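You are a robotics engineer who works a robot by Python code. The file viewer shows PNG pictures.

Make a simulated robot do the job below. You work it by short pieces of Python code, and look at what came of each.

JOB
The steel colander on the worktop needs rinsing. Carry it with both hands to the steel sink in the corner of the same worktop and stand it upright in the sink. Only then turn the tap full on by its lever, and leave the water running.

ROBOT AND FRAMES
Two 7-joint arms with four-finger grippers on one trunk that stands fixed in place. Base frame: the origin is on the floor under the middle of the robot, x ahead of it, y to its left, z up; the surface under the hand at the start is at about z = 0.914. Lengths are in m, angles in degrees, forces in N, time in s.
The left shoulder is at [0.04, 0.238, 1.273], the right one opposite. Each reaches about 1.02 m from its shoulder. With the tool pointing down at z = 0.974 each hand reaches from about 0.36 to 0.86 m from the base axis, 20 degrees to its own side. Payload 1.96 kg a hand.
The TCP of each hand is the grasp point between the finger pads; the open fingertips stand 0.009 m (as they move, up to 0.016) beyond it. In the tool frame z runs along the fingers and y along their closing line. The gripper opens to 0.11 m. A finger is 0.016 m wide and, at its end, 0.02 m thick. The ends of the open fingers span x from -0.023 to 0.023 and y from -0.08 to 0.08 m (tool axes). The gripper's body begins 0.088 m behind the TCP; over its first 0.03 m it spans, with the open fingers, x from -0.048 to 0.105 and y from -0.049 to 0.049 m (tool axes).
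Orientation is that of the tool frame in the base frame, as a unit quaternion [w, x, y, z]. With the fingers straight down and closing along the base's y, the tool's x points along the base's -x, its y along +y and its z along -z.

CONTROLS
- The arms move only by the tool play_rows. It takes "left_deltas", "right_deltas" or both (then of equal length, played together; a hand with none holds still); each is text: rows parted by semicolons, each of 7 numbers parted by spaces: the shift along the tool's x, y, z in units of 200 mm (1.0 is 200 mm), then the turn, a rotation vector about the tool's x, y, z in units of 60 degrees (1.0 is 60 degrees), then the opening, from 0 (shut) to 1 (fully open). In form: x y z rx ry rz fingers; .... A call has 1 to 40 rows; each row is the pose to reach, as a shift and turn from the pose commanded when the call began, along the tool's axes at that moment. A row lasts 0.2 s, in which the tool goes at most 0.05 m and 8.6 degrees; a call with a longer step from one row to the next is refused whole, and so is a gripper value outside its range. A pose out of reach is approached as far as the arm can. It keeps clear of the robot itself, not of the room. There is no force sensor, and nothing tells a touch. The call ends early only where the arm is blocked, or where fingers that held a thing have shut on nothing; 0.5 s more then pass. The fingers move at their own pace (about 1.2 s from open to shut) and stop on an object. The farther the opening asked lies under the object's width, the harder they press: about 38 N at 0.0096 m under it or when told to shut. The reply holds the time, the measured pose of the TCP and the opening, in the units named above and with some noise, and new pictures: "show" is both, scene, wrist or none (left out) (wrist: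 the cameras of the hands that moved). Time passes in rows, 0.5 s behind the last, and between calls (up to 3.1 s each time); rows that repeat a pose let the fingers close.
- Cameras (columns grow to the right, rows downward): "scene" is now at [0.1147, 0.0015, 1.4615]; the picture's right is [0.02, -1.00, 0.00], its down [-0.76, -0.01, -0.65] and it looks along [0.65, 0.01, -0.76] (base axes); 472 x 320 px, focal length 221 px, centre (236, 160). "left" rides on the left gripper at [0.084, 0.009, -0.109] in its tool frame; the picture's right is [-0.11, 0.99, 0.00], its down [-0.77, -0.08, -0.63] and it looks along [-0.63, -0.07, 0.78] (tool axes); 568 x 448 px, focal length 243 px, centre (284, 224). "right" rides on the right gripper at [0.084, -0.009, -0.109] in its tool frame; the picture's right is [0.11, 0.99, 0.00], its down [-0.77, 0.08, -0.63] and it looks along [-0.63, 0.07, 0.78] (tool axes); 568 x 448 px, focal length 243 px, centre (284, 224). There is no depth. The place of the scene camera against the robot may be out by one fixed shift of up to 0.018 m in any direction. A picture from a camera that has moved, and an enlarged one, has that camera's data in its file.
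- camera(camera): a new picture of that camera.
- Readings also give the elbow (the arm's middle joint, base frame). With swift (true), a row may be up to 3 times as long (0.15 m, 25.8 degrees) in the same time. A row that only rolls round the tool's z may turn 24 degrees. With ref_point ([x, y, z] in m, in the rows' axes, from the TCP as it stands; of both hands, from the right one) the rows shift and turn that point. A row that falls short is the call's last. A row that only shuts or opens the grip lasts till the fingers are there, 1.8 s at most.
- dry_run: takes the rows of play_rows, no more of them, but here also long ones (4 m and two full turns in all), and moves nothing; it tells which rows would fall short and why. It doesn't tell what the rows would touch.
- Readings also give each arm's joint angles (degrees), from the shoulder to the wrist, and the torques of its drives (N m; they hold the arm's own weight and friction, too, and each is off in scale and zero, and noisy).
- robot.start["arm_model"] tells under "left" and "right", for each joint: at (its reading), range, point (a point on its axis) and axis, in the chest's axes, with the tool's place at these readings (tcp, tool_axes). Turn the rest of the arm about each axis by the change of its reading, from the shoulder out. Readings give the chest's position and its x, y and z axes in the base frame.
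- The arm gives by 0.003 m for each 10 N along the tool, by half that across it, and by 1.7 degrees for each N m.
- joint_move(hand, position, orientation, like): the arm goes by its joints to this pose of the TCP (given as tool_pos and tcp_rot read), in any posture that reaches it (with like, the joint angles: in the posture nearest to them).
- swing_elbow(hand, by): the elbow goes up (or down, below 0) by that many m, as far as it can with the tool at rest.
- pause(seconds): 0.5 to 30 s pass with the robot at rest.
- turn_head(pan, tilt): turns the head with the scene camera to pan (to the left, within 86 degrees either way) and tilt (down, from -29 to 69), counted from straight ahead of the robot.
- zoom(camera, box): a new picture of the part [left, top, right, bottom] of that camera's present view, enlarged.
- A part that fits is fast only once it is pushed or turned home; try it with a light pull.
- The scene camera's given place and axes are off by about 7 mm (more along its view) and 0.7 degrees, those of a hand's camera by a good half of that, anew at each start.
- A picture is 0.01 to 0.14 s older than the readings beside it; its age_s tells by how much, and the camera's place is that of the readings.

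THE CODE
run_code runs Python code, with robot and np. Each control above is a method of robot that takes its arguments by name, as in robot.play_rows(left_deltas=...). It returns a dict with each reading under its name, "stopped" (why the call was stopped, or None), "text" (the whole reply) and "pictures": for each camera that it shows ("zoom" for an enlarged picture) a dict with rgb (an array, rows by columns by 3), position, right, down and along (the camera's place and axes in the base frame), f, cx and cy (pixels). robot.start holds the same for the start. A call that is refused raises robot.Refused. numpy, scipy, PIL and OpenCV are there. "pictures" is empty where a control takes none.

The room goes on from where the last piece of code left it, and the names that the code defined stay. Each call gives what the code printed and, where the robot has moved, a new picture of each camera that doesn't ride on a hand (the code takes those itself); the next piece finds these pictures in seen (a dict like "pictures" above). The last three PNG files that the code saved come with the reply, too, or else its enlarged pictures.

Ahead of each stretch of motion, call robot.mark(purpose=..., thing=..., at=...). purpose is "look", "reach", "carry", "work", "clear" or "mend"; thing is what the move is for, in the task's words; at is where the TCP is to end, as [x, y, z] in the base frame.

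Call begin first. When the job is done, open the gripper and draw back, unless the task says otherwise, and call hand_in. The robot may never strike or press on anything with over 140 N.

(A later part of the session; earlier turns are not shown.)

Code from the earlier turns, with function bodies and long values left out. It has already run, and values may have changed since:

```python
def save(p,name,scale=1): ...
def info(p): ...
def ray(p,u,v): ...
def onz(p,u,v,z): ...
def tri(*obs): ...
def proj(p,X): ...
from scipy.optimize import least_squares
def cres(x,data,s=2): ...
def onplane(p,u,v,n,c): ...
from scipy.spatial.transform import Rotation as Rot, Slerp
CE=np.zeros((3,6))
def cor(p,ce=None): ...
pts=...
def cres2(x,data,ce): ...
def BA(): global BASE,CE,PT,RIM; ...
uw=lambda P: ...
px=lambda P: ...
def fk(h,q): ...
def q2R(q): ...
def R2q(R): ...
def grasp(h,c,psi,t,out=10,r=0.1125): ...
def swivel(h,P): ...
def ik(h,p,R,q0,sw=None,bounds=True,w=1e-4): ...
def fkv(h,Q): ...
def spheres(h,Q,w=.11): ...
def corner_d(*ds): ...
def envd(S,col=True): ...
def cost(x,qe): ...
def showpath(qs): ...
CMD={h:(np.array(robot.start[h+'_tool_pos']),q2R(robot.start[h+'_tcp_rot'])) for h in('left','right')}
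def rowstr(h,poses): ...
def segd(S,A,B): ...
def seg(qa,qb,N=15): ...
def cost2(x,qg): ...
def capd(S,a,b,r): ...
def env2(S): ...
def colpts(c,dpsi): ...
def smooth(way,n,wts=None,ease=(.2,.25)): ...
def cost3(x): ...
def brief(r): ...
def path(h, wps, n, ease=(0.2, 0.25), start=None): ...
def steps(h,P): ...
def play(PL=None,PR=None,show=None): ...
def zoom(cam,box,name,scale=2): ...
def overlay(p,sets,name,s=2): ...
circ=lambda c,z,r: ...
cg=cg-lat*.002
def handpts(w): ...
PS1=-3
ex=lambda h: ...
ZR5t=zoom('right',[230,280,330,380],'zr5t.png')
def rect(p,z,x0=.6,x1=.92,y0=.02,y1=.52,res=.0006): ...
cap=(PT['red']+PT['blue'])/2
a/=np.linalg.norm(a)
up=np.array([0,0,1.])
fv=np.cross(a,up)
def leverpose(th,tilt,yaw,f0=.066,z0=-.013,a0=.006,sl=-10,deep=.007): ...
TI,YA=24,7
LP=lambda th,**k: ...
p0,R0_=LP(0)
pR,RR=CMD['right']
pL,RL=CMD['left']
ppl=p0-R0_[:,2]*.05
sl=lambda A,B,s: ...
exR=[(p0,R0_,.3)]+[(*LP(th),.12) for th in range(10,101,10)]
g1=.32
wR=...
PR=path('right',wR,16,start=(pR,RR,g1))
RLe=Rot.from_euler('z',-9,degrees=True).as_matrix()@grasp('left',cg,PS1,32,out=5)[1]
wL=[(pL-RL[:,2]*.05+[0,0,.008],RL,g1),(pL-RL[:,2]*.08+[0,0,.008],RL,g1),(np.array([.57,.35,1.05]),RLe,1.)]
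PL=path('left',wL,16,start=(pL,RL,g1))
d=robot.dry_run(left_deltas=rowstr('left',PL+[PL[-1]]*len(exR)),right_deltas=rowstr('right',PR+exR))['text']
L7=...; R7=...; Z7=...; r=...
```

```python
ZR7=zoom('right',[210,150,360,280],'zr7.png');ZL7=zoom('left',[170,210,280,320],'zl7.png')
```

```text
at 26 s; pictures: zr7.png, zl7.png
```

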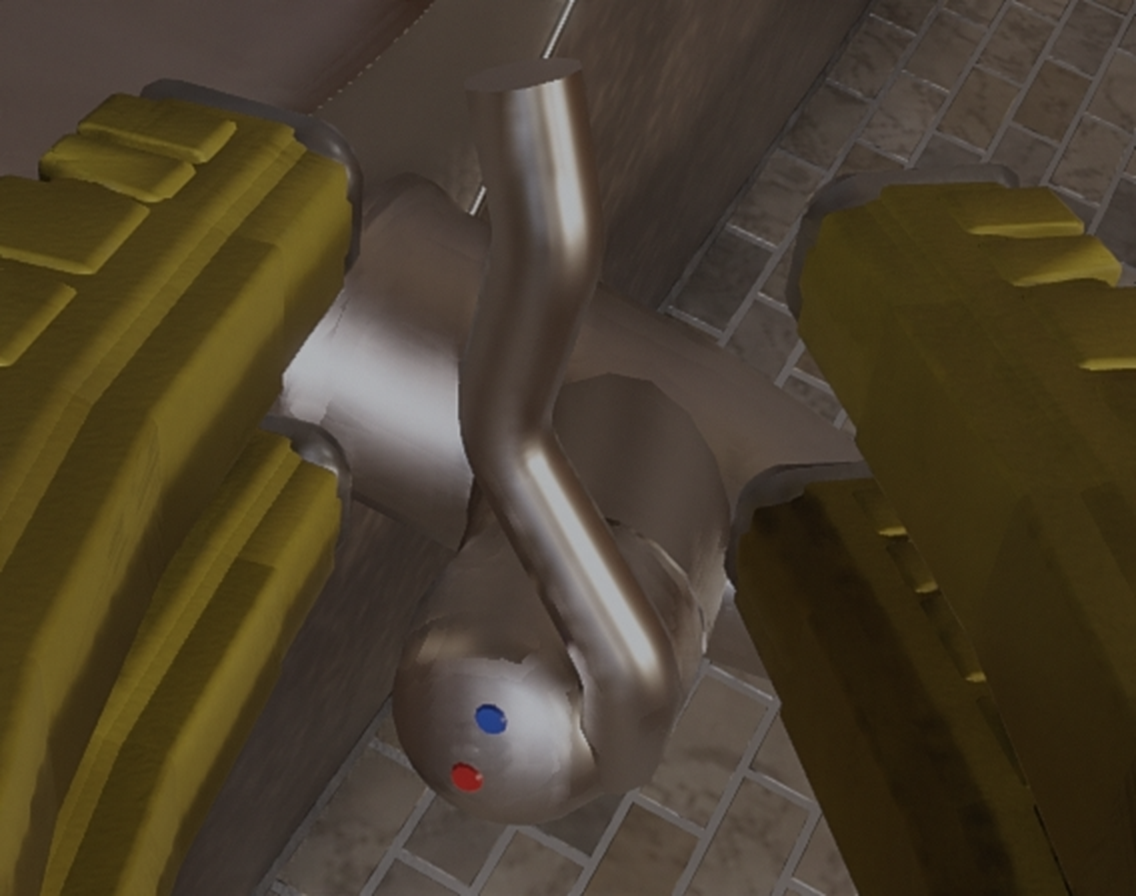

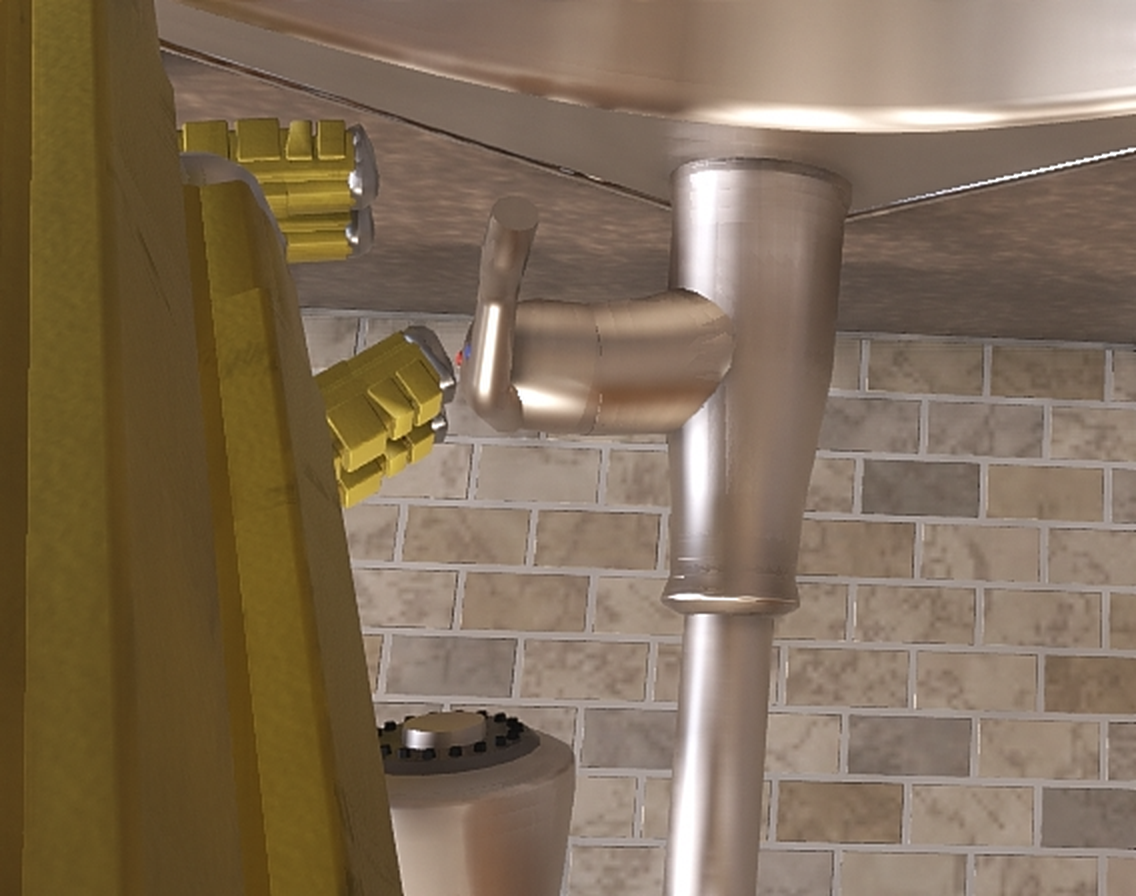

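```python
for n,(u,v) in dict(tip=(524,75),bend2=(546,255),bend=(508,440),top=(630,680),red=(467,777),blue=(490,718)).items(): pts[n].append((ZR7,u,v))
for n,(u,v) in dict(tip=(514,214),red=(460,358),blue=(466,352),collar=(731,602),spout=(446,740),top=(492,392)).items(): pts[n].append((ZL7,u,v))
pts['wallc'].append((R7,692,257));pts['drain'].append((L7,583,155))
BA()
cap=(PT['red']+PT['blue'])/2;a=cap-PT['collar'];a[2]=0;print(np.linalg.norm(a));a/=np.linalg.norm(a);fv=np.cross(a,up)
print('cap',cap,'a',a,'f',fv,'dots',(PT['blue']-PT['red'])/np.linalg.norm(PT['blue']-PT['red']))
for n in('top','bend','bend2','tip'): print(n,np.array([(PT[n]-cap)@v for v in(a,fv,up)]))
for n in('tip','red','blue'): print(n,'right cam only, nominal',tri(*[(p,u/2,v/2) for p,u,v in pts[n] if p is ZR7 or p is ZR5t]),'corr',tri(*[(cor(p),u/2,v/2) for p,u,v in pts[n] if p is ZR7 or p is ZR5t]))
rim2=[(L7,[(306,275),(335,225),(400,201),(480,203),(560,232),(610,275),(624,315),(600,358),(540,382),(470,386),(400,368),(335,325)]),(Z7,[(283,405),(300,350),(350,298),(410,269),(470,261),(530,275),(570,330),(550,395),(490,450),(420,477),(350,476),(300,450)])]
f=least_squares(lambda x:cres2([*x,.120],rim2,CE),[.74,.217,.877]);print('colander rim',f.x,np.abs(f.fun).mean(),'spout off',np.linalg.norm(f.x[:2]-PT['spout'][:2]))
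```

```text
[[-0.003 -0.009  0.013 -0.019  0.007 -0.011]
 [-0.001 -0.001 -0.004  0.005  0.009  0.   ]
 [-0.001  0.    -0.001  0.001  0.004 -0.003]]
col [ 0.747 -0.358  1.038  0.12   0.061  0.913] [0.001 0.    0.    0.    0.    0.001] rms 1.4669810113002577
drain [0.735 0.306 0.735] [0.001 0.001 0.001] [[3.0, -4.0], [-0.0, 4.0], [1.0, 2.0], [4.0, -1.0], [1.0, -1.0], [-3.0, 3.0]]
FR [ 0.56  -0.077  0.914] [0.001 0.001 0.001] [[0.0, -1.0], [2.0, -9.0], [0.0, -1.0]]
FL [0.339 0.453 0.918] [0.001 0.002 0.002] [[8.0, -0.0], [4.0, -1.0]]
corner [ 0.461 -0.026  0.913] [0.001 0.001 0.001] [[1.0, -2.0], [2.0, -3.0], [0.0, 0.0]]
tip [0.86  0.121 0.962] [0.001 0.    0.   ] [[-0.0, 1.0], [1.0, -1.0], [3.0, 0.0], [-2.0, 7.0], [0.0, -3.0], [1.0, 5.0], [-0.0, 1.0], [-9.0, 1.0]]
bend [0.896 0.097 0.971] [0.001 0.    0.001] [[-0.0, -2.0], [4.0, -1.0], [-2.0, 6.0], [-4.0, 7.0], [1.0, 4.0], [-3.0, 0.0]]
red [0.931 0.064 0.982] [0.001 0.    0.   ] [[1.0, -0.0], [3.0, -3.0], [-0.0, 3.0], [-2.0, 2.0], [1.0, 1.0], [-0.0, -1.0], [-8.0, 1.0]]
blue [0.923 0.071 0.982] [0.001 0.    0.   ] [[1.0, -1.0], [3.0, -2.0], [-1.0, 4.0], [-1.0, 1.0], [2.0, 0.0], [-0.0, -0.0], [-6.0, 1.0]]
wallc [1.416 0.595 0.914] [0.005 0.004 0.001] [[-0.0, -0.0], [2.0, 0.0], [-5.0, 0.0]]
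footR [0.843 0.185 0.744] [0.007 0.001 0.008] [[-0.0, -3.0], [0.0, -0.0], [1.0, 2.0]]
bumpR [0.765 0.074 0.756] [0.004 0.001 0.005] [[-1.0, -3.0], [0.0, 2.0], [1.0, 1.0], [-0.0, -0.0]]
bumpL [0.599 0.506 0.732] [0.006 0.007 0.012] [[3.0, -0.0], [2.0, -0.0]]
nh [ 0.606 -0.405  1.035] [0.001 0.001 0.001] [[-1.0, -1.0], [9.0, -5.0], [4.0, 2.0], [-0.0, 0.0]]
fh [ 0.89  -0.36   1.036] [0.001 0.001 0.001] [[1.0, -0.0], [0.0, -0.0], [1.0, 1.0], [0.0, 5.0]]
spout [0.791 0.166 1.089] [0.001 0.001 0.001] [[1.0, -1.0], [11.0, 7.0], [0.0, 5.0], [-1.0, -2.0]]
collar [0.991 0.128 1.044] [0.002 0.001 0.001] [[-1.0, -4.0], [-1.0, 1.0], [-2.0, 1.0], [-2.0, -1.0]]
bend2 [0.874 0.111 0.97 ] [0.001 0.001 0.   ] [[-3.0, -1.0], [1.0, -3.0], [-1.0, -1.0], [1.0, -1.0], [2.0, -1.0]]
top [0.919 0.084 0.996] [0.002 0.001 0.001] [[-7.0, -12.0], [6.0, -1.0], [-1.0, -3.0], [1.0, -7.0], [11.0, -1.0], [-7.0, 7.0]]
0.08787269951672487
cap [0.927 0.067 0.982] a [-0.727 -0.687  0.   ] f [-0.687  0.727  0.   ] dots [-0.708  0.706 -0.011]
top [-0.005  0.017  0.015]
bend [ 0.002  0.043 -0.011]
bend2 [ 0.009  0.068 -0.012]
tip [ 0.012  0.085 -0.02 ]
tip right cam only, nominal (array([0.862, 0.122, 0.962]), [0.0007, 0.0007]) corr (array([0.861, 0.121, 0.962]), [0.0002, 0.0002])
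red right cam only, nominal (array([0.932, 0.064, 0.982]), [0.0006, 0.0006]) corr (array([0.931, 0.064, 0.982]), [0.0001, 0.0001])
blue right cam only, nominal (array([0.925, 0.071, 0.982]), [0.0006, 0.0006]) corr (array([0.923, 0.071, 0.982]), [0.0001, 0.0001])
colander rim [0.741 0.218 0.875] 0.8302586234584611 spout off 0.07190245350841974
at 26 s; pictures: none, as the robot has not moved
```

```python
a=np.array([-.717,-.697,0]);a/=np.linalg.norm(a);fv=np.cross(a,up)
for n in('top','bend','bend2','tip'): print(n,np.array([(PT[n]-cap)@v for v in(a,fv,up)]))
LP=lambda th,**k:leverpose(th,TI-th*.12,YA,f0=.064,z0=-.0135,a0=.007,sl=-9,deep=.008,**k)
p0,R0_=LP(0)
for n in('top','bend','bend2','tip'): print(n,'in tool',R0_.T@(PT[n]-p0))
PR=path('right',[(p0,R0_,.3)],6)+[(p0,R0_,.115)]
robot.mark(purpose='reach',thing='lever of the tap',at=p0.tolist())
r=play(None,PR,'wrist');r_l0=r
ZR8=zoom('right',[190,120,380,290],'zr8.png');ZL8=zoom('left',[170,210,280,320],'zl8.png')
```

```text
top [-0.005  0.017  0.015]
bend [ 0.001  0.043 -0.011]
bend2 [ 0.008  0.068 -0.012]
tip [ 0.011  0.085 -0.02 ]
top in tool [-0.052  0.02  -0.013]
bend in tool [-0.022  0.    -0.006]
bend2 in tool [ 0.004  0.002 -0.009]
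tip in tool [ 0.022 -0.002 -0.006]
right err [-0.5  0.6  1.2] mm [ 0.16 -0.07 -0.07]
t 28.2 stopped None
  left [0.5681, 0.3516, 1.0482] [0.269, 0.088, 0.957, -0.069] w 0.11 q [89.6, 70.3, -94.7, 122.9, -132.0, 69.9, -150.9] tq [19.51, -1.06, 11.65, 0.83, -0.2, -0.56, -0.39] elb [0.2225, 0.6447, 1.2672]
  right [0.8815, 0.1148, 0.9663] [0.223, 0.213, 0.81, 0.498] w 0.0142 q [66.4, 0.3, -65.8, 37.0, -89.1, 29.3, -152.7] tq [38.1, -3.17, 6.22, 3.86, 0.23, -0.45, 0.37] elb [0.4499, -0.2102, 1.1053]
["right joints allow a turn about the tool's z of: [330.0, -20.0]"]
at 28 s; pictures: scene, zr8.png, zl8.png
```

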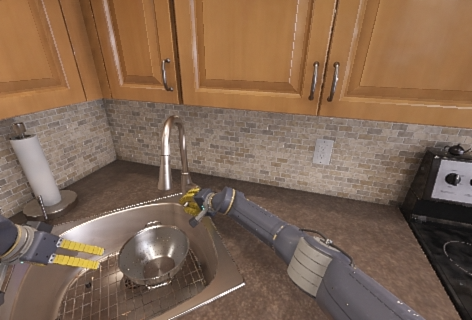

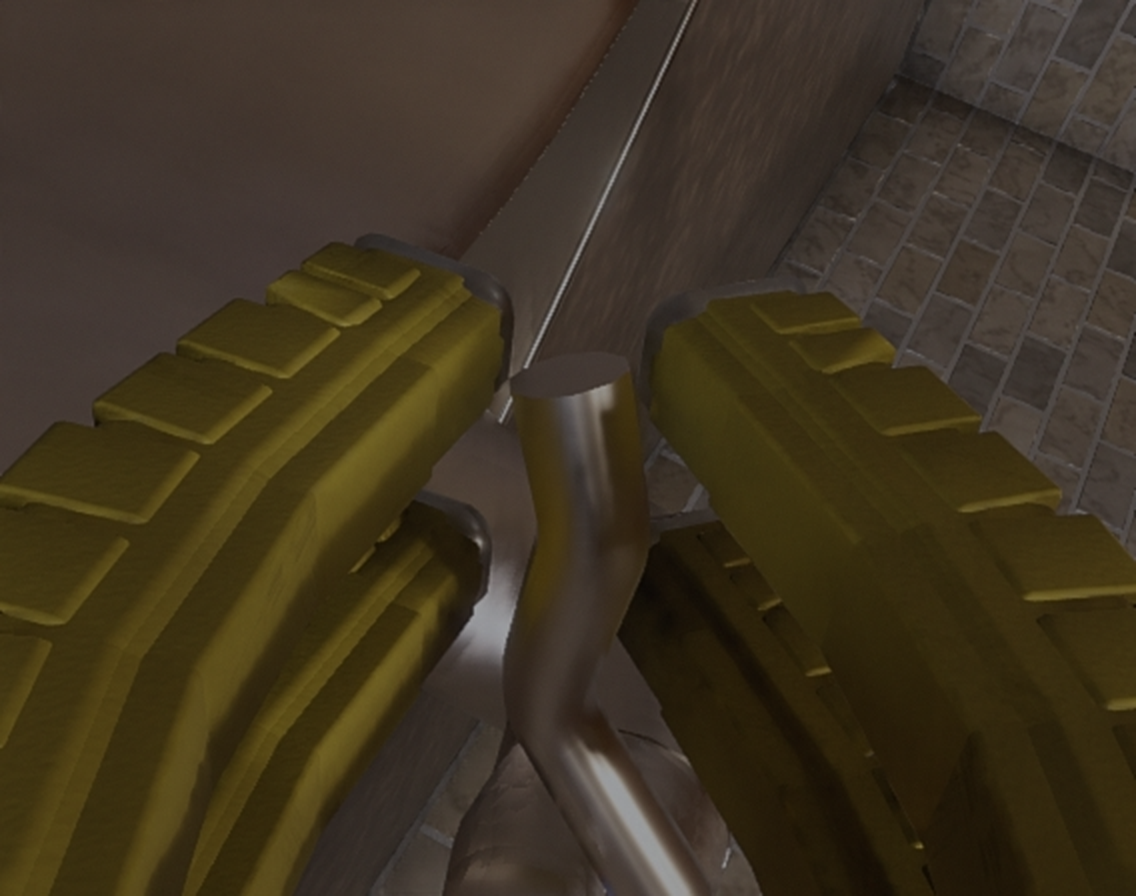

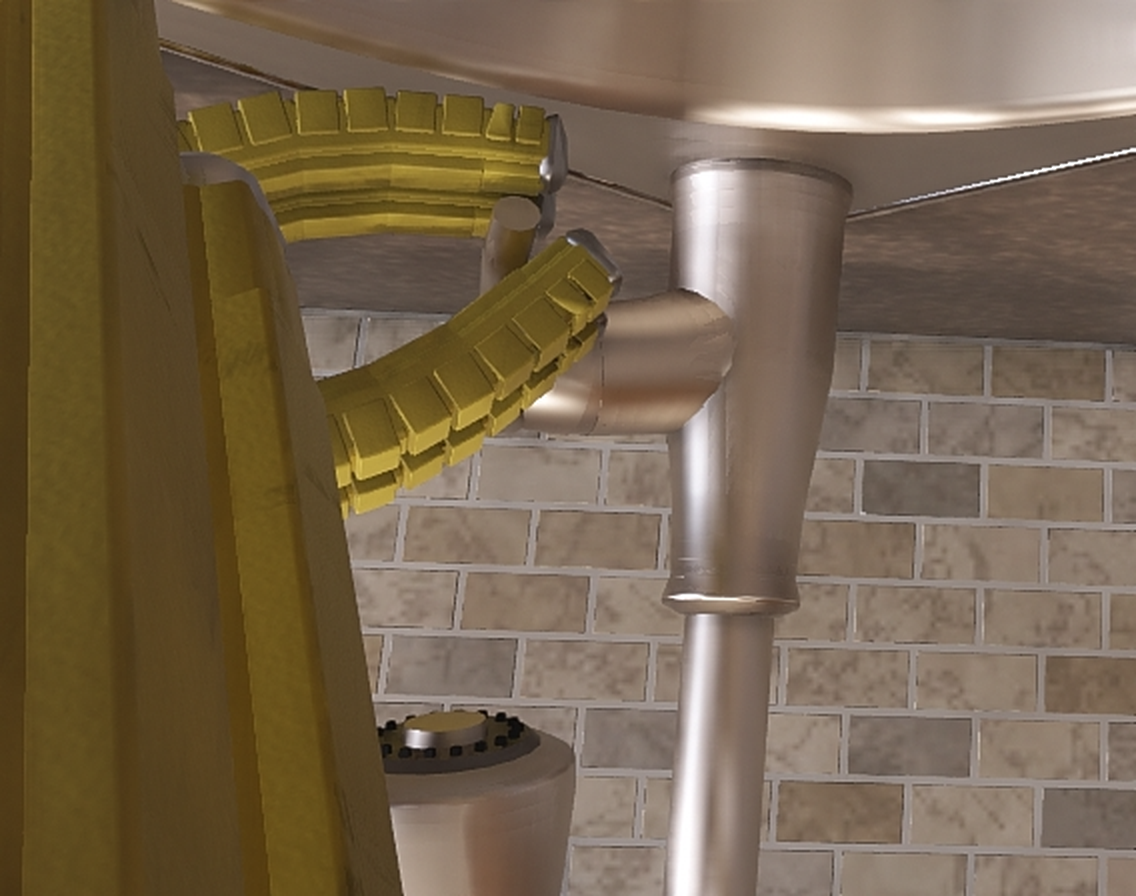

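```python
GL_=.115
robot.mark(purpose='work',thing='lever of the tap',at=LP(8)[0].tolist())
r=play(None,[(*LP(t),GL_) for t in(3,6,8)],'wrist');TH=8
ZR9=zoom('right',[190,140,380,310],'zr9.png');ZL9=zoom('left',[130,150,320,340],'zl9.png')
```

```text
right err [ 0.3 -0.1  0. ] mm [-0.25 -0.26  0.11]
t 29.1 stopped None
  left [0.5684, 0.3516, 1.0481] [0.269, 0.087, 0.957, -0.068] w 0.11 q [89.6, 70.3, -94.7, 122.9, -132.0, 69.9, -150.9] tq [19.25, -0.88, 12.74, 0.79, -0.21, -0.55, -0.37] elb [0.2225, 0.6447, 1.2672]
  right [0.8815, 0.115, 0.9743] [0.195, 0.26, 0.793, 0.516] w 0.015 q [66.5, 1.2, -66.2, 39.1, -89.6, 28.5, -143.9] tq [43.86, -2.73, 7.95, 6.59, 0.54, -1.09, 0.44] elb [0.451, -0.2147, 1.1092]
["right joints allow a turn about the tool's z of: [360.0, -30.0]"]
at 30 s; pictures: scene, zr9.png, zl9.png
```

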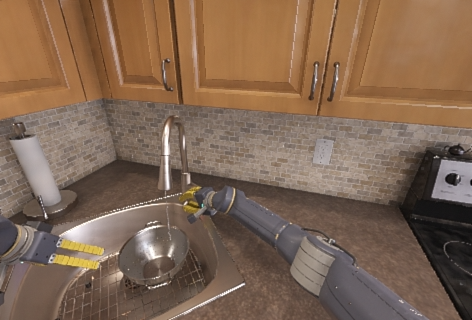

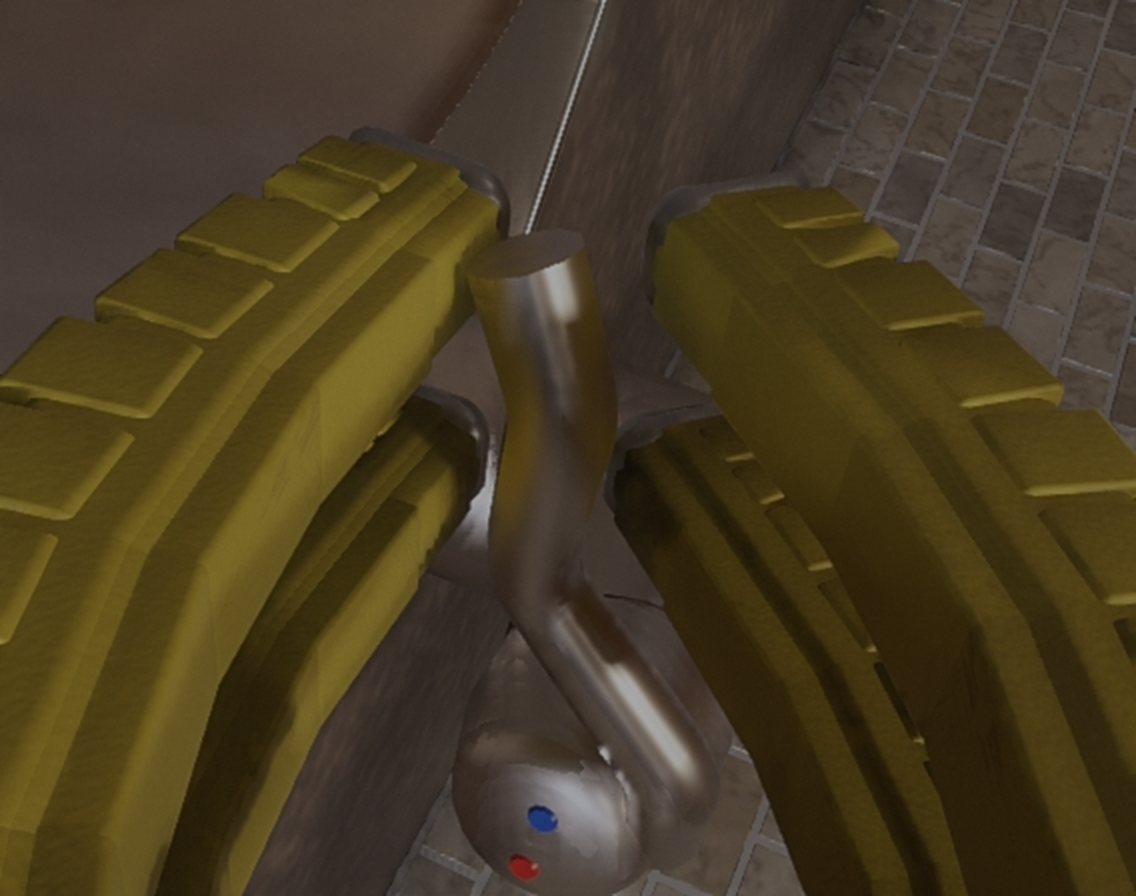

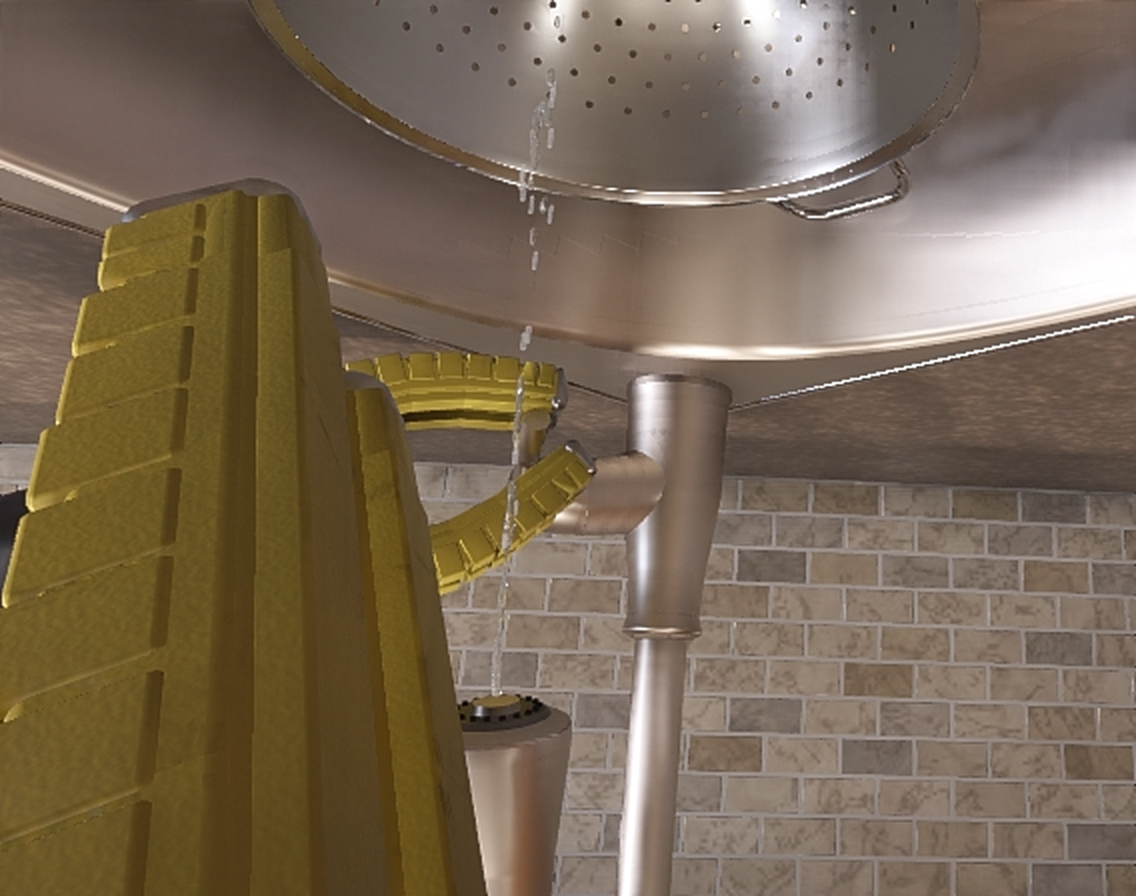

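```python
def lag(r):
    p,R=CMD['right'];return R.T@(np.array(r['right_tool_pos'])-p)*1000,np.degrees(R.T@Rot.from_matrix(q2R(r['right_tcp_rot'])@R.T).as_rotvec())
def dforce(r,rb):
    X,R,P,A=fk('right',r['right_joint angles']);J=np.cross(A,X-P);dt=np.array(r['right_joint torques'])-rb['right_joint torques']
    w=np.array([1,1,1,1,4,4,4.]);return R.T@np.linalg.lstsq(J*w[:,None],dt*w,rcond=None)[0]
rb=r;robot.mark(purpose='work',thing='lever of the tap',at=LP(45)[0].tolist())
while TH<50:
    r=play(None,[(*LP(TH+d),GL_) for d in(3.5,7)]);TH+=7
    e,ro=lag(r);F=dforce(r,rb);print('TH',TH,'lag',e,ro,'F',F,'w',r['right_width'])
    if r['stopped'] or e[1]<-1.4 or F[1]>8 or r['right_width']>.0168: break
ZR10=zoom('right',[190,140,380,310],'zr10.png');ZL10=zoom('left',[130,150,320,340],'zl10.png')
```

```text
right err [-0.4 -0.3 -0.9] mm [-0.14 -0.23 -0.1 ]
t 30.6 stopped None
  left [0.5683, 0.3515, 1.0482] [0.269, 0.088, 0.957, -0.069] w 0.11 q [89.6, 70.3, -94.7, 122.9, -132.0, 69.9, -150.9] tq [19.15, -0.76, 12.2, 1.16, -0.26, -0.53, -0.35] elb [0.2225, 0.6447, 1.2672]
  right [0.8808, 0.1149, 0.9815] [0.168, 0.304, 0.772, 0.532] w 0.015 q [66.6, 1.8, -66.3, 40.5, -90.0, 27.7, -135.9] tq [43.46, -4.29, 7.43, 6.15, 0.79, -1.01, 0.59] elb [0.4525, -0.2222, 1.1077]
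["right joints allow a turn about the tool's z of: [310.0, -30.0]"]
TH 15 lag [ 0.002 -1.004 -0.092] [-0.048 -0.19  -0.208] F [ 0.464 -0.032  2.758] w 0.015
right err [-0.6 -0.1 -0.7] mm [-0.17 -0.41 -0.02]
t 31.3 stopped None
  left [0.5683, 0.3516, 1.0481] [0.269, 0.088, 0.957, -0.069] w 0.11 q [89.6, 70.3, -94.7, 122.9, -132.0, 69.9, -150.9] tq [20.59, -0.75, 12.36, 0.21, -0.15, -0.43, -0.38] elb [0.2225, 0.6447, 1.2672]
  right [0.8812, 0.1145, 0.9897] [0.14, 0.344, 0.75, 0.547] w 0.0153 q [66.7, 2.1, -65.8, 41.2, -89.6, 27.6, -129.8] tq [44.48, -3.59, 9.26, 6.14, 0.66, -1.23, 0.48] elb [0.4531, -0.2227, 1.1129]
["right joints allow a turn about the tool's z of: [300.0, -40.0]"]
TH 22 lag [ 0.258 -0.915 -0.157] [-0.157 -0.146 -0.394] F [-0.199  1.138  1.479] w 0.0153
right err [-0.5 -0.6 -1. ] mm [-0.15 -0.3  -0.27]
t 32.3 stopped None
  left [0.5683, 0.3515, 1.0482] [0.269, 0.088, 0.957, -0.069] w 0.11 q [89.6, 70.3, -94.7, 122.9, -132.0, 69.9, -150.9] tq [19.21, -0.99, 12.03, 1.48, -0.09, -0.52, -0.48] elb [0.2225, 0.6447, 1.2672]
  right [0.8827, 0.1127, 0.9973] [0.11, 0.387, 0.725, 0.56] w 0.0145 q [66.9, 2.5, -65.7, 42.1, -89.6, 27.0, -122.4] tq [43.54, -4.79, 8.0, 6.75, 0.62, -0.99, 0.53] elb [0.4536, -0.2246, 1.1115]
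["right joints allow a turn about the tool's z of: [360.0, -50.0]"]
TH 29 lag [-0.367 -1.142 -0.332] [-0.181 -0.332 -0.209] F [0.689 0.076 3.295] w 0.0145
right err [-1.2  0.9  0.9] mm [-0.05 -0.03  0.31]
t 33.4 stopped None
  left [0.5682, 0.3516, 1.0481] [0.269, 0.087, 0.957, -0.068] w 0.11 q [89.6, 70.3, -94.7, 122.9, -132.0, 69.9, -150.9] tq [19.88, -1.78, 12.09, 0.24, -0.3, -0.56, -0.25] elb [0.2225, 0.6447, 1.2672]
  right [0.8839, 0.1122, 1.0068] [0.073, 0.424, 0.699, 0.571] w 0.0145 q [67.0, 2.7, -64.8, 42.2, -88.5, 27.6, -117.3] tq [41.67, -2.37, 7.58, 5.63, 0.51, -0.92, 0.3] elb [0.4555, -0.2261, 1.1121]
["right joints allow a turn about the tool's z of: [290.0, -50.0]"]
TH 36 lag [ 1.734  0.137 -0.369] [ 0.127  0.237 -0.16 ] F [-1.184 -1.748  1.284] w 0.0145
right err [-0.6  0.3 -2.2] mm [-0.15 -0.04  0.06]
t 34.2 stopped None
  left [0.5683, 0.3517, 1.0481] [0.269, 0.088, 0.957, -0.069] w 0.11 q [89.6, 70.3, -94.7, 122.9, -132.0, 69.9, -150.9] tq [19.21, -1.28, 12.09, 0.16, -0.08, -0.65, -0.35] elb [0.2225, 0.6447, 1.2672]
  right [0.8871, 0.109, 1.0109] [0.041, 0.464, 0.669, 0.58] w 0.0152 q [67.1, 2.9, -64.2, 42.3, -87.9, 27.3, -111.4] tq [44.57, -1.48, 7.58, 5.55, 0.49, -1.6, 0.37] elb [0.4541, -0.2321, 1.1159]
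["right joints allow a turn about the tool's z of: [360.0, -60.0]"]
TH 43 lag [-0.481 -2.172  0.569] [ 0.091 -0.029 -0.135] F [-2.237  1.706  2.445] w 0.0152
at 35 s; pictures: scene, zr10.png, zl10.png
```

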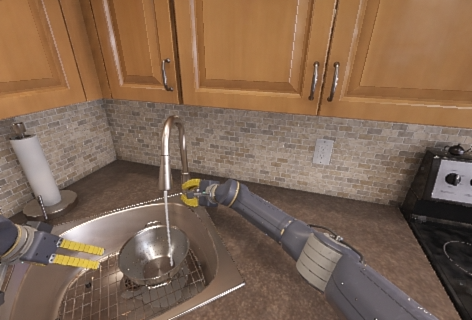

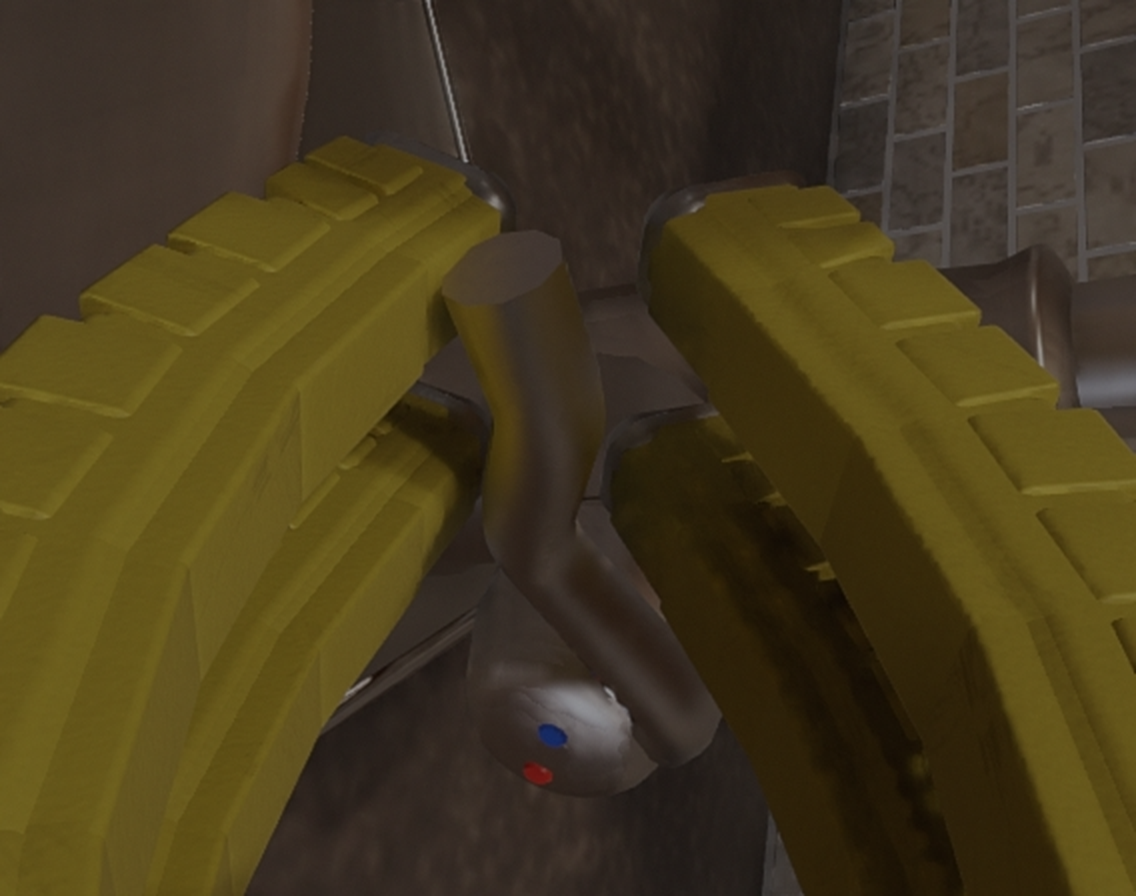

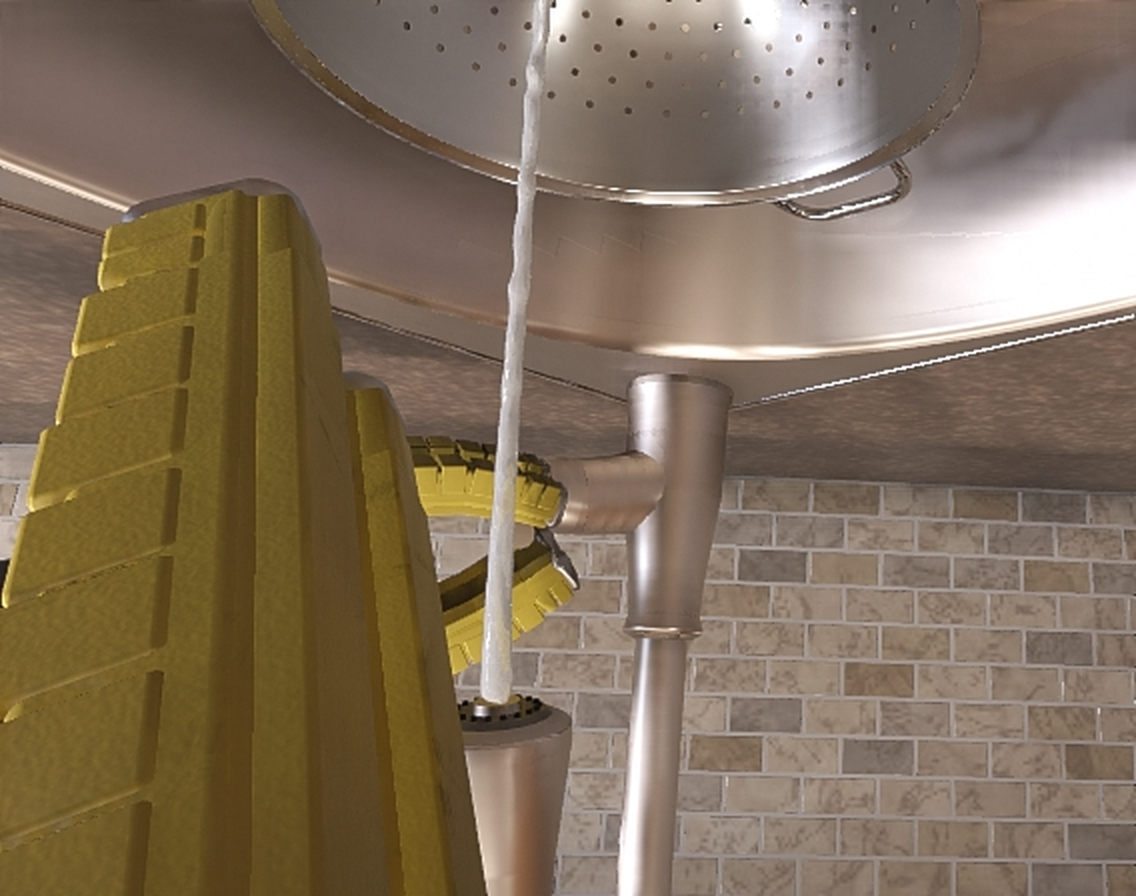

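```python
def levang(p,u,v,n='tip'):
    ths=np.arange(-10,130,.1);P=cap+Rot.from_rotvec(-a[None]*np.radians(ths)[:,None]).apply(PT[n]-cap)
    d=np.linalg.norm(proj(cor(p),P)*2-[u,v],axis=1);return round(ths[d.argmin()],1),round(d.min(),1)
print(levang(ZR8,571,374),levang(ZR9,527,253),levang(ZR10,503,268))
robot.mark(purpose='work',thing='lever of the tap',at=LP(60)[0].tolist())
while TH<66:
    r=play(None,[(*LP(TH+d),GL_) for d in(3,6)]);TH+=6
    e,ro=lag(r);F=dforce(r,rb);print('TH',TH,'lag',e,ro,'F',F,'w',r['right_width'])
    if r['stopped'] or e[1]<-3 or F[1]>6 or r['right_width']>.0168: break
ZR11=zoom('right',[190,140,380,310],'zr11.png');ZL11=zoom('left',[130,150,320,340],'zl11.png')
```

```text
(np.float64(-1.2), np.float64(4.7)) (np.float64(3.8), np.float64(10.3)) (np.float64(37.3), np.float64(17.8))
right err [ 0.7  2.2 -1.2] mm [-0.36 -0.2   0.23]
t 35.5 stopped None
  left [0.5682, 0.3517, 1.0481] [0.269, 0.087, 0.957, -0.068] w 0.11 q [89.6, 70.3, -94.7, 122.9, -132.0, 69.9, -150.9] tq [20.14, -0.6, 12.3, 1.13, -0.34, -0.59, -0.23] elb [0.2225, 0.6447, 1.2672]
  right [0.8911, 0.1081, 1.0176] [0.012, 0.494, 0.643, 0.586] w 0.0152 q [67.1, 2.9, -63.2, 42.0, -86.7, 27.7, -107.7] tq [44.46, -1.52, 8.51, 5.34, 0.42, -1.62, 0.38] elb [0.4541, -0.2321, 1.1159]
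["right joints allow a turn about the tool's z of: [360.0, -60.0]"]
TH 49 lag [ 0.344 -0.923  2.382] [ 0.185 -0.015 -0.432] F [-2.255  2.129  2.603] w 0.0152
right err [-2.2  2.7 -4.9] mm [-0.45 -0.39  0.12]
t 36.6 stopped None
  left [0.5684, 0.3517, 1.048] [0.269, 0.088, 0.957, -0.069] w 0.11 q [89.6, 70.3, -94.7, 122.9, -132.0, 69.9, -150.9] tq [19.71, -1.13, 12.9, 0.46, -0.3, -0.51, -0.4] elb [0.2225, 0.6447, 1.2672]
  right [0.8913, 0.1055, 1.0193] [-0.017, 0.524, 0.613, 0.591] w 0.016 q [67.0, 2.7, -62.2, 41.4, -85.6, 27.8, -103.9] tq [50.01, 0.18, 10.23, 5.83, 0.81, -2.56, 0.67] elb [0.4537, -0.2312, 1.1127]
["right joints allow a turn about the tool's z of: [360.0, -70.0]"]
TH 55 lag [-0.511 -5.586  2.132] [ 0.035 -0.118 -0.588] F [-0.004  7.623 -0.805] w 0.016
at 37 s; pictures: scene, zr11.png, zl11.png
```

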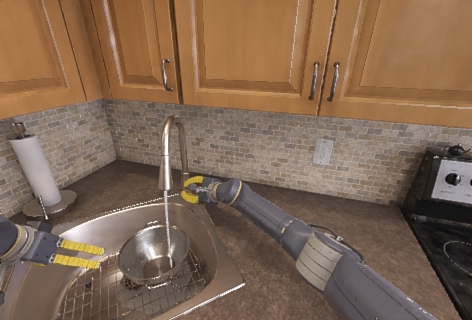

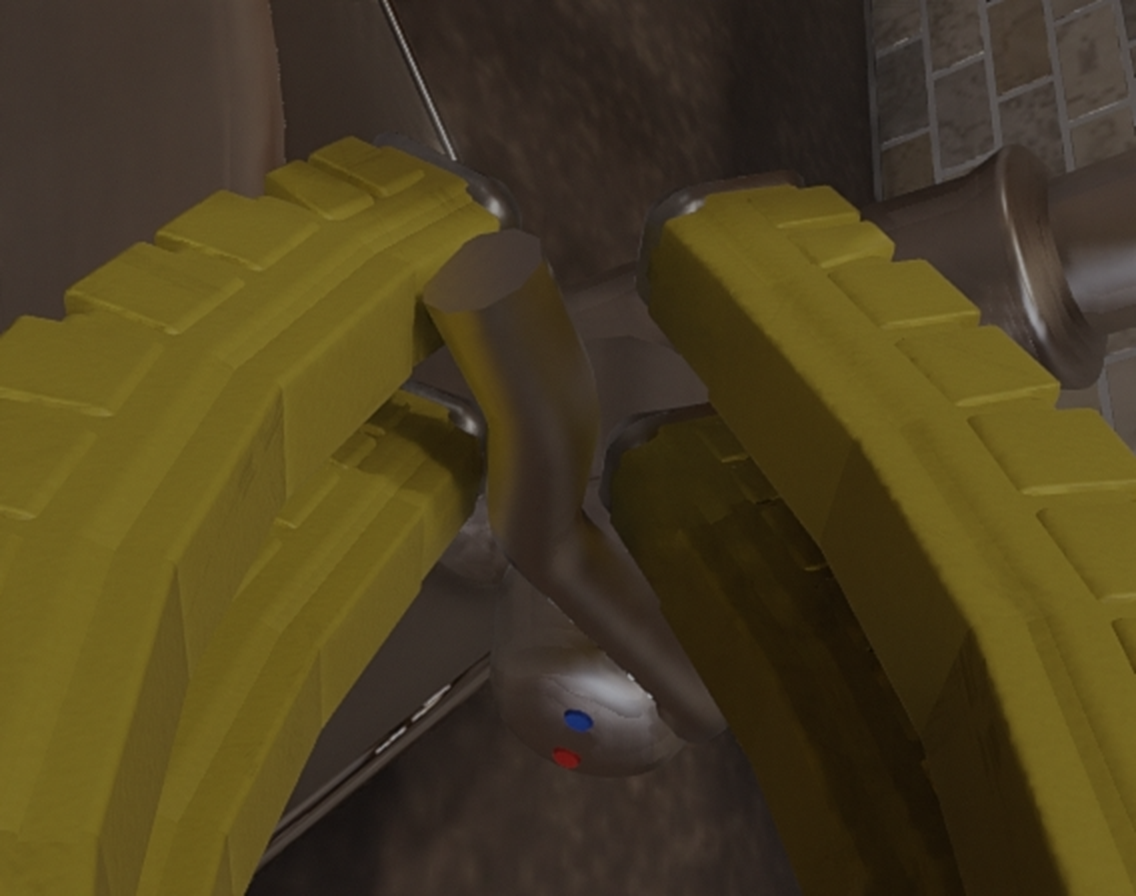

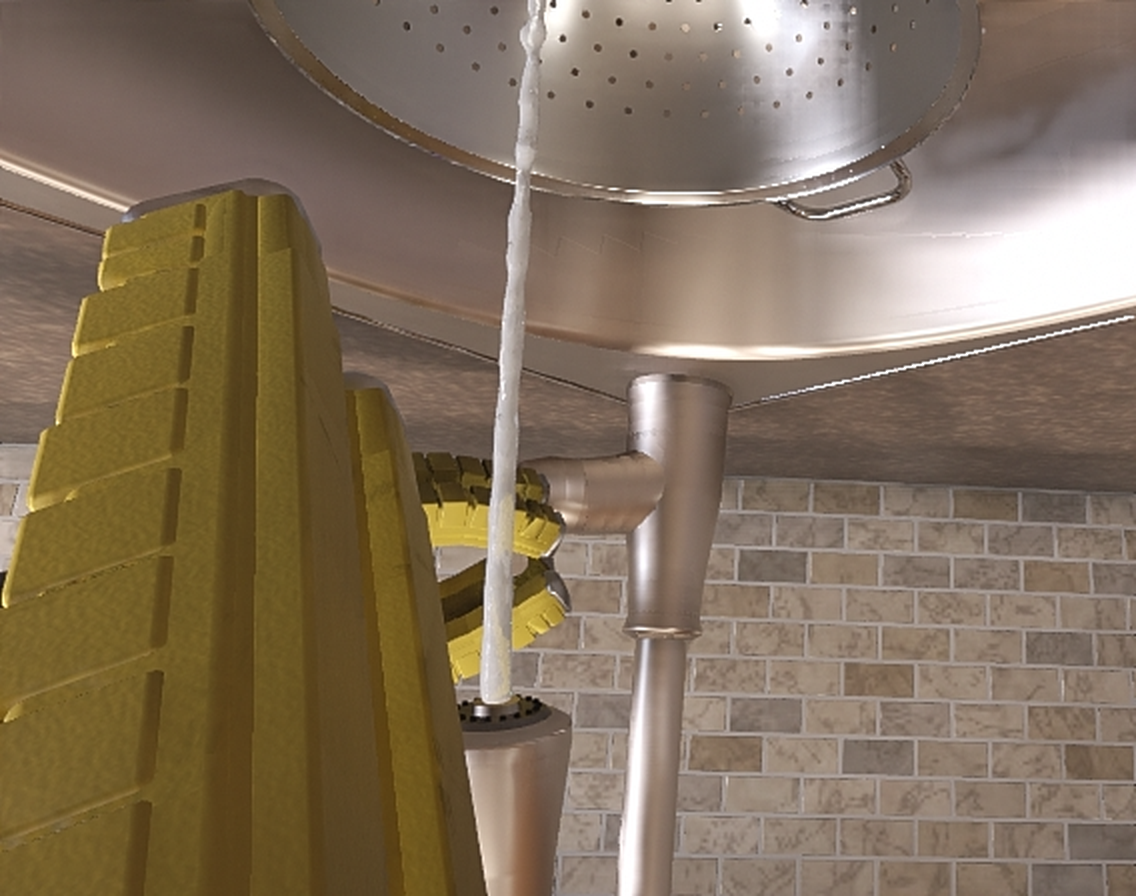

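```python
print(levang(ZR11,483,270))
robot.mark(purpose='work',thing='lever of the tap',at=LP(TH+4)[0].tolist())
r=play(None,[(*LP(TH+d),GL_) for d in(2,4)]);TH+=4
e,ro=lag(r);F=dforce(r,rb);print('TH',TH,'lag',e,ro,'F',F,'w',r['right_width'])
ZR12=zoom('right',[190,140,380,310],'zr12.png');ZL12=zoom('left',[170,210,280,320],'zl12.png')
```

```text
(np.float64(44.9), np.float64(22.0))
right err [-3.4  3.7 -8.4] mm [-0.84 -0.9   0.18]
t 38.2 stopped None
  left [0.5686, 0.3518, 1.0479] [0.269, 0.087, 0.957, -0.068] w 0.11 q [89.6, 70.3, -94.7, 122.9, -132.0, 69.9, -150.9] tq [20.16, -1.44, 11.73, 1.4, -0.22, -0.55, -0.33] elb [0.2225, 0.6447, 1.2672]
  right [0.8924, 0.1042, 1.0191] [-0.034, 0.541, 0.595, 0.594] w 0.0177 q [66.7, 2.7, -61.7, 41.2, -85.1, 27.5, -101.3] tq [56.9, 2.25, 14.28, 8.03, 1.5, -3.62, 0.88] elb [0.4517, -0.2319, 1.1109]
["right joints allow a turn about the tool's z of: [350.0, -70.0]"]
TH 59 lag [-2.289 -8.941  3.158] [-0.072 -0.191 -1.227] F [ 5.413 13.598 -8.807] w 0.0177
at 39 s; pictures: scene, zr12.png, zl12.png
```

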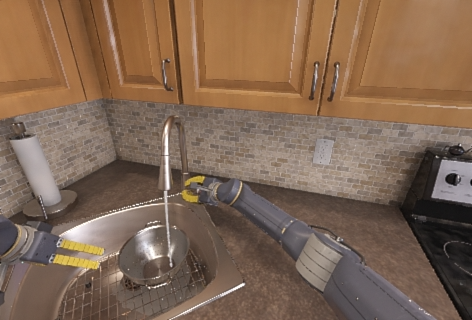

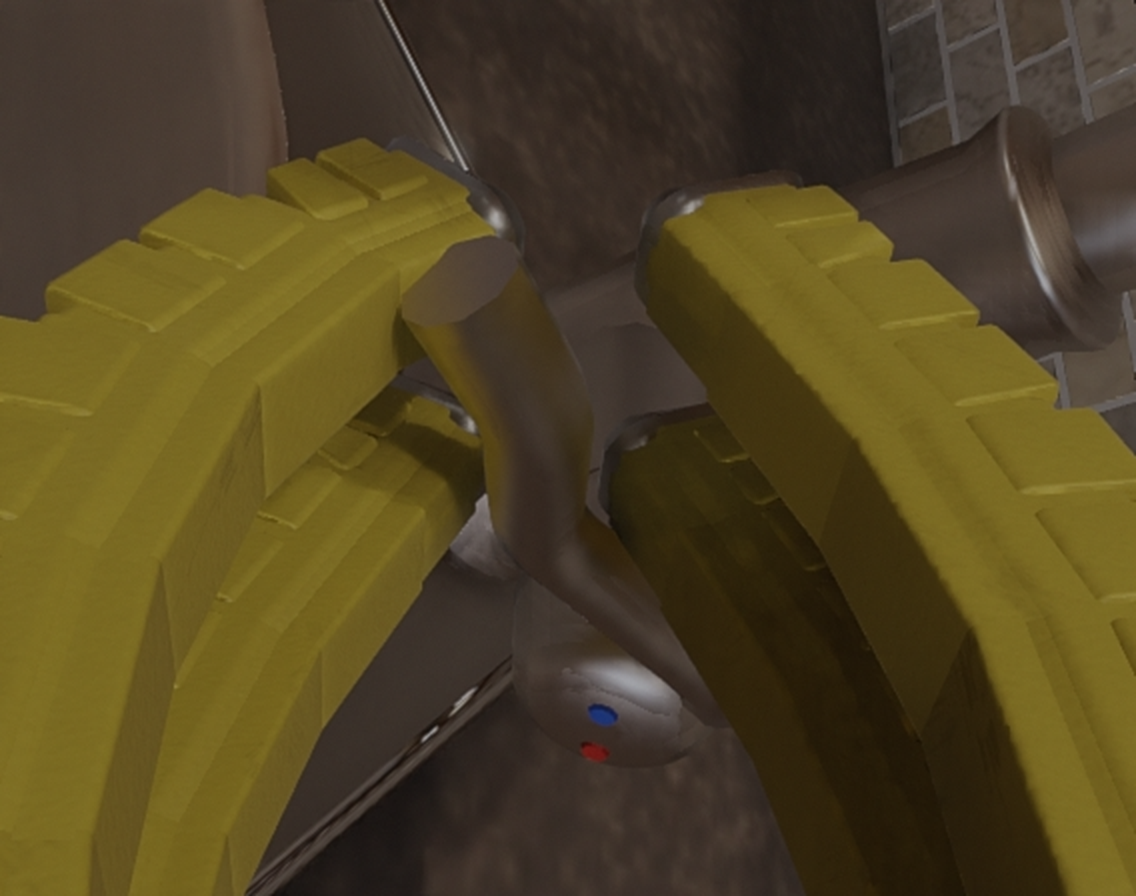

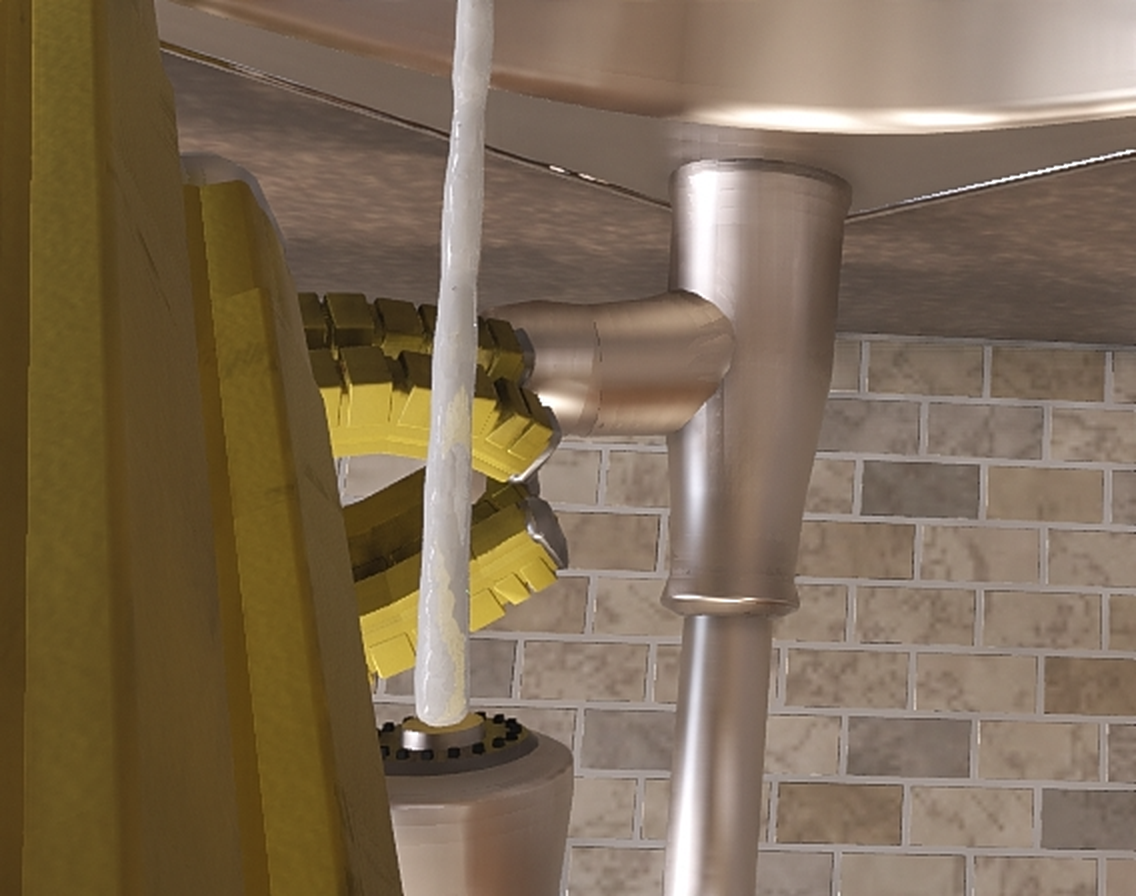

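```python
print(levang(ZR12,460,281))
p1,R1=LP(49)
pe=p1-R1[:,2]*.13+np.array([-.07,-.05,.03])
PR=[(p1,R1,GL_),(p1,R1,.42)]+path('right',[(p1-R1[:,2]*.05,R1,.45),(pe,R1,1.)],10,start=(p1,R1,.42))
q=r['right_joint angles']
for p,R,g in PR[1::2]:
    q,e=ik('right',p,R,q,110);S,rr=spheres('right',q,g*.11);print(p,q.round(),' '.join('%s %.3f'%(k,(v-rr).min()) for k,v in env2(S).items() if (v-rr).min()<.07 and k!='lever'))
print(steps('right',PR))
if steps('right',PR)[1]>8.5: PR=[(*LP(54),GL_)]+PR
d=robot.dry_run(right_deltas=rowstr('right',PR))['text'];print(d)
if d.startswith('every'):
    robot.mark(purpose='clear',thing='lever of the tap',at=pe.tolist())
    r=play(None,PR,'both');R13=r['pictures']['right']
    u,v=proj(cor(R13),cap+up*.02+fv*.03);print(u,v)
    ZR13=zoom('right',[int(u)-70,int(v)-55,int(u)+70,int(v)+55],'zr13.png');ZL13=zoom('left',[100,40,400,340],'zl13.png');save(r['pictures']['scene'],'s13.png',3)
```

```text
(np.float64(45.8), np.float64(9.2))
[0.89  0.106 1.019] [  71.    4.  -74.   42.  -72.   23. -110.] top 0.048 spout 0.034 tap 0.028
[0.872 0.082 1.029] [ 69.  10. -73.  54. -87.  22. -93.] top 0.058 spout 0.063 tap 0.043
[0.837 0.044 1.046] [  68.   19.  -71.   68. -105.   24.  -75.] 
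[0.801 0.008 1.063] [  66.   26.  -70.   81. -116.   27.  -64.] 
[ 0.763 -0.025  1.081] [  64.   32.  -67.   91. -123.   31.  -57.] 
[ 0.743 -0.04   1.089] [  63.   35.  -66.   96. -126.   32.  -54.] 
(np.float64(0.02708644783923026), np.float64(10.147930644360946))
every row is in reach
right err [1.1 0.7 0.6] mm [ 0.05  0.01 -0.35]
t 45.6 stopped None
  left [0.5681, 0.3516, 1.0483] [0.269, 0.087, 0.957, -0.068] w 0.11 q [89.5, 70.3, -94.7, 122.9, -132.0, 69.9, -150.9] tq [20.15, -1.06, 12.22, 1.65, -0.26, -0.47, -0.27] elb [0.2225, 0.6447, 1.2672]
  right [0.7441, -0.0396, 1.0899] [0.012, 0.498, 0.638, 0.587] w 0.11 q [64.9, 35.8, -68.6, 96.4, -127.1, 30.6, -50.8] tq [32.38, 2.71, 10.85, 3.59, -0.12, -1.03, 0.41] elb [0.3882, -0.4708, 1.123]
["right joints allow a turn about the tool's z of: [290.0, -180.0]"]
288.65763322634075 150.4919517876304
at 46 s; pictures: scene, zr13.png, zl13.png, s13.png
```

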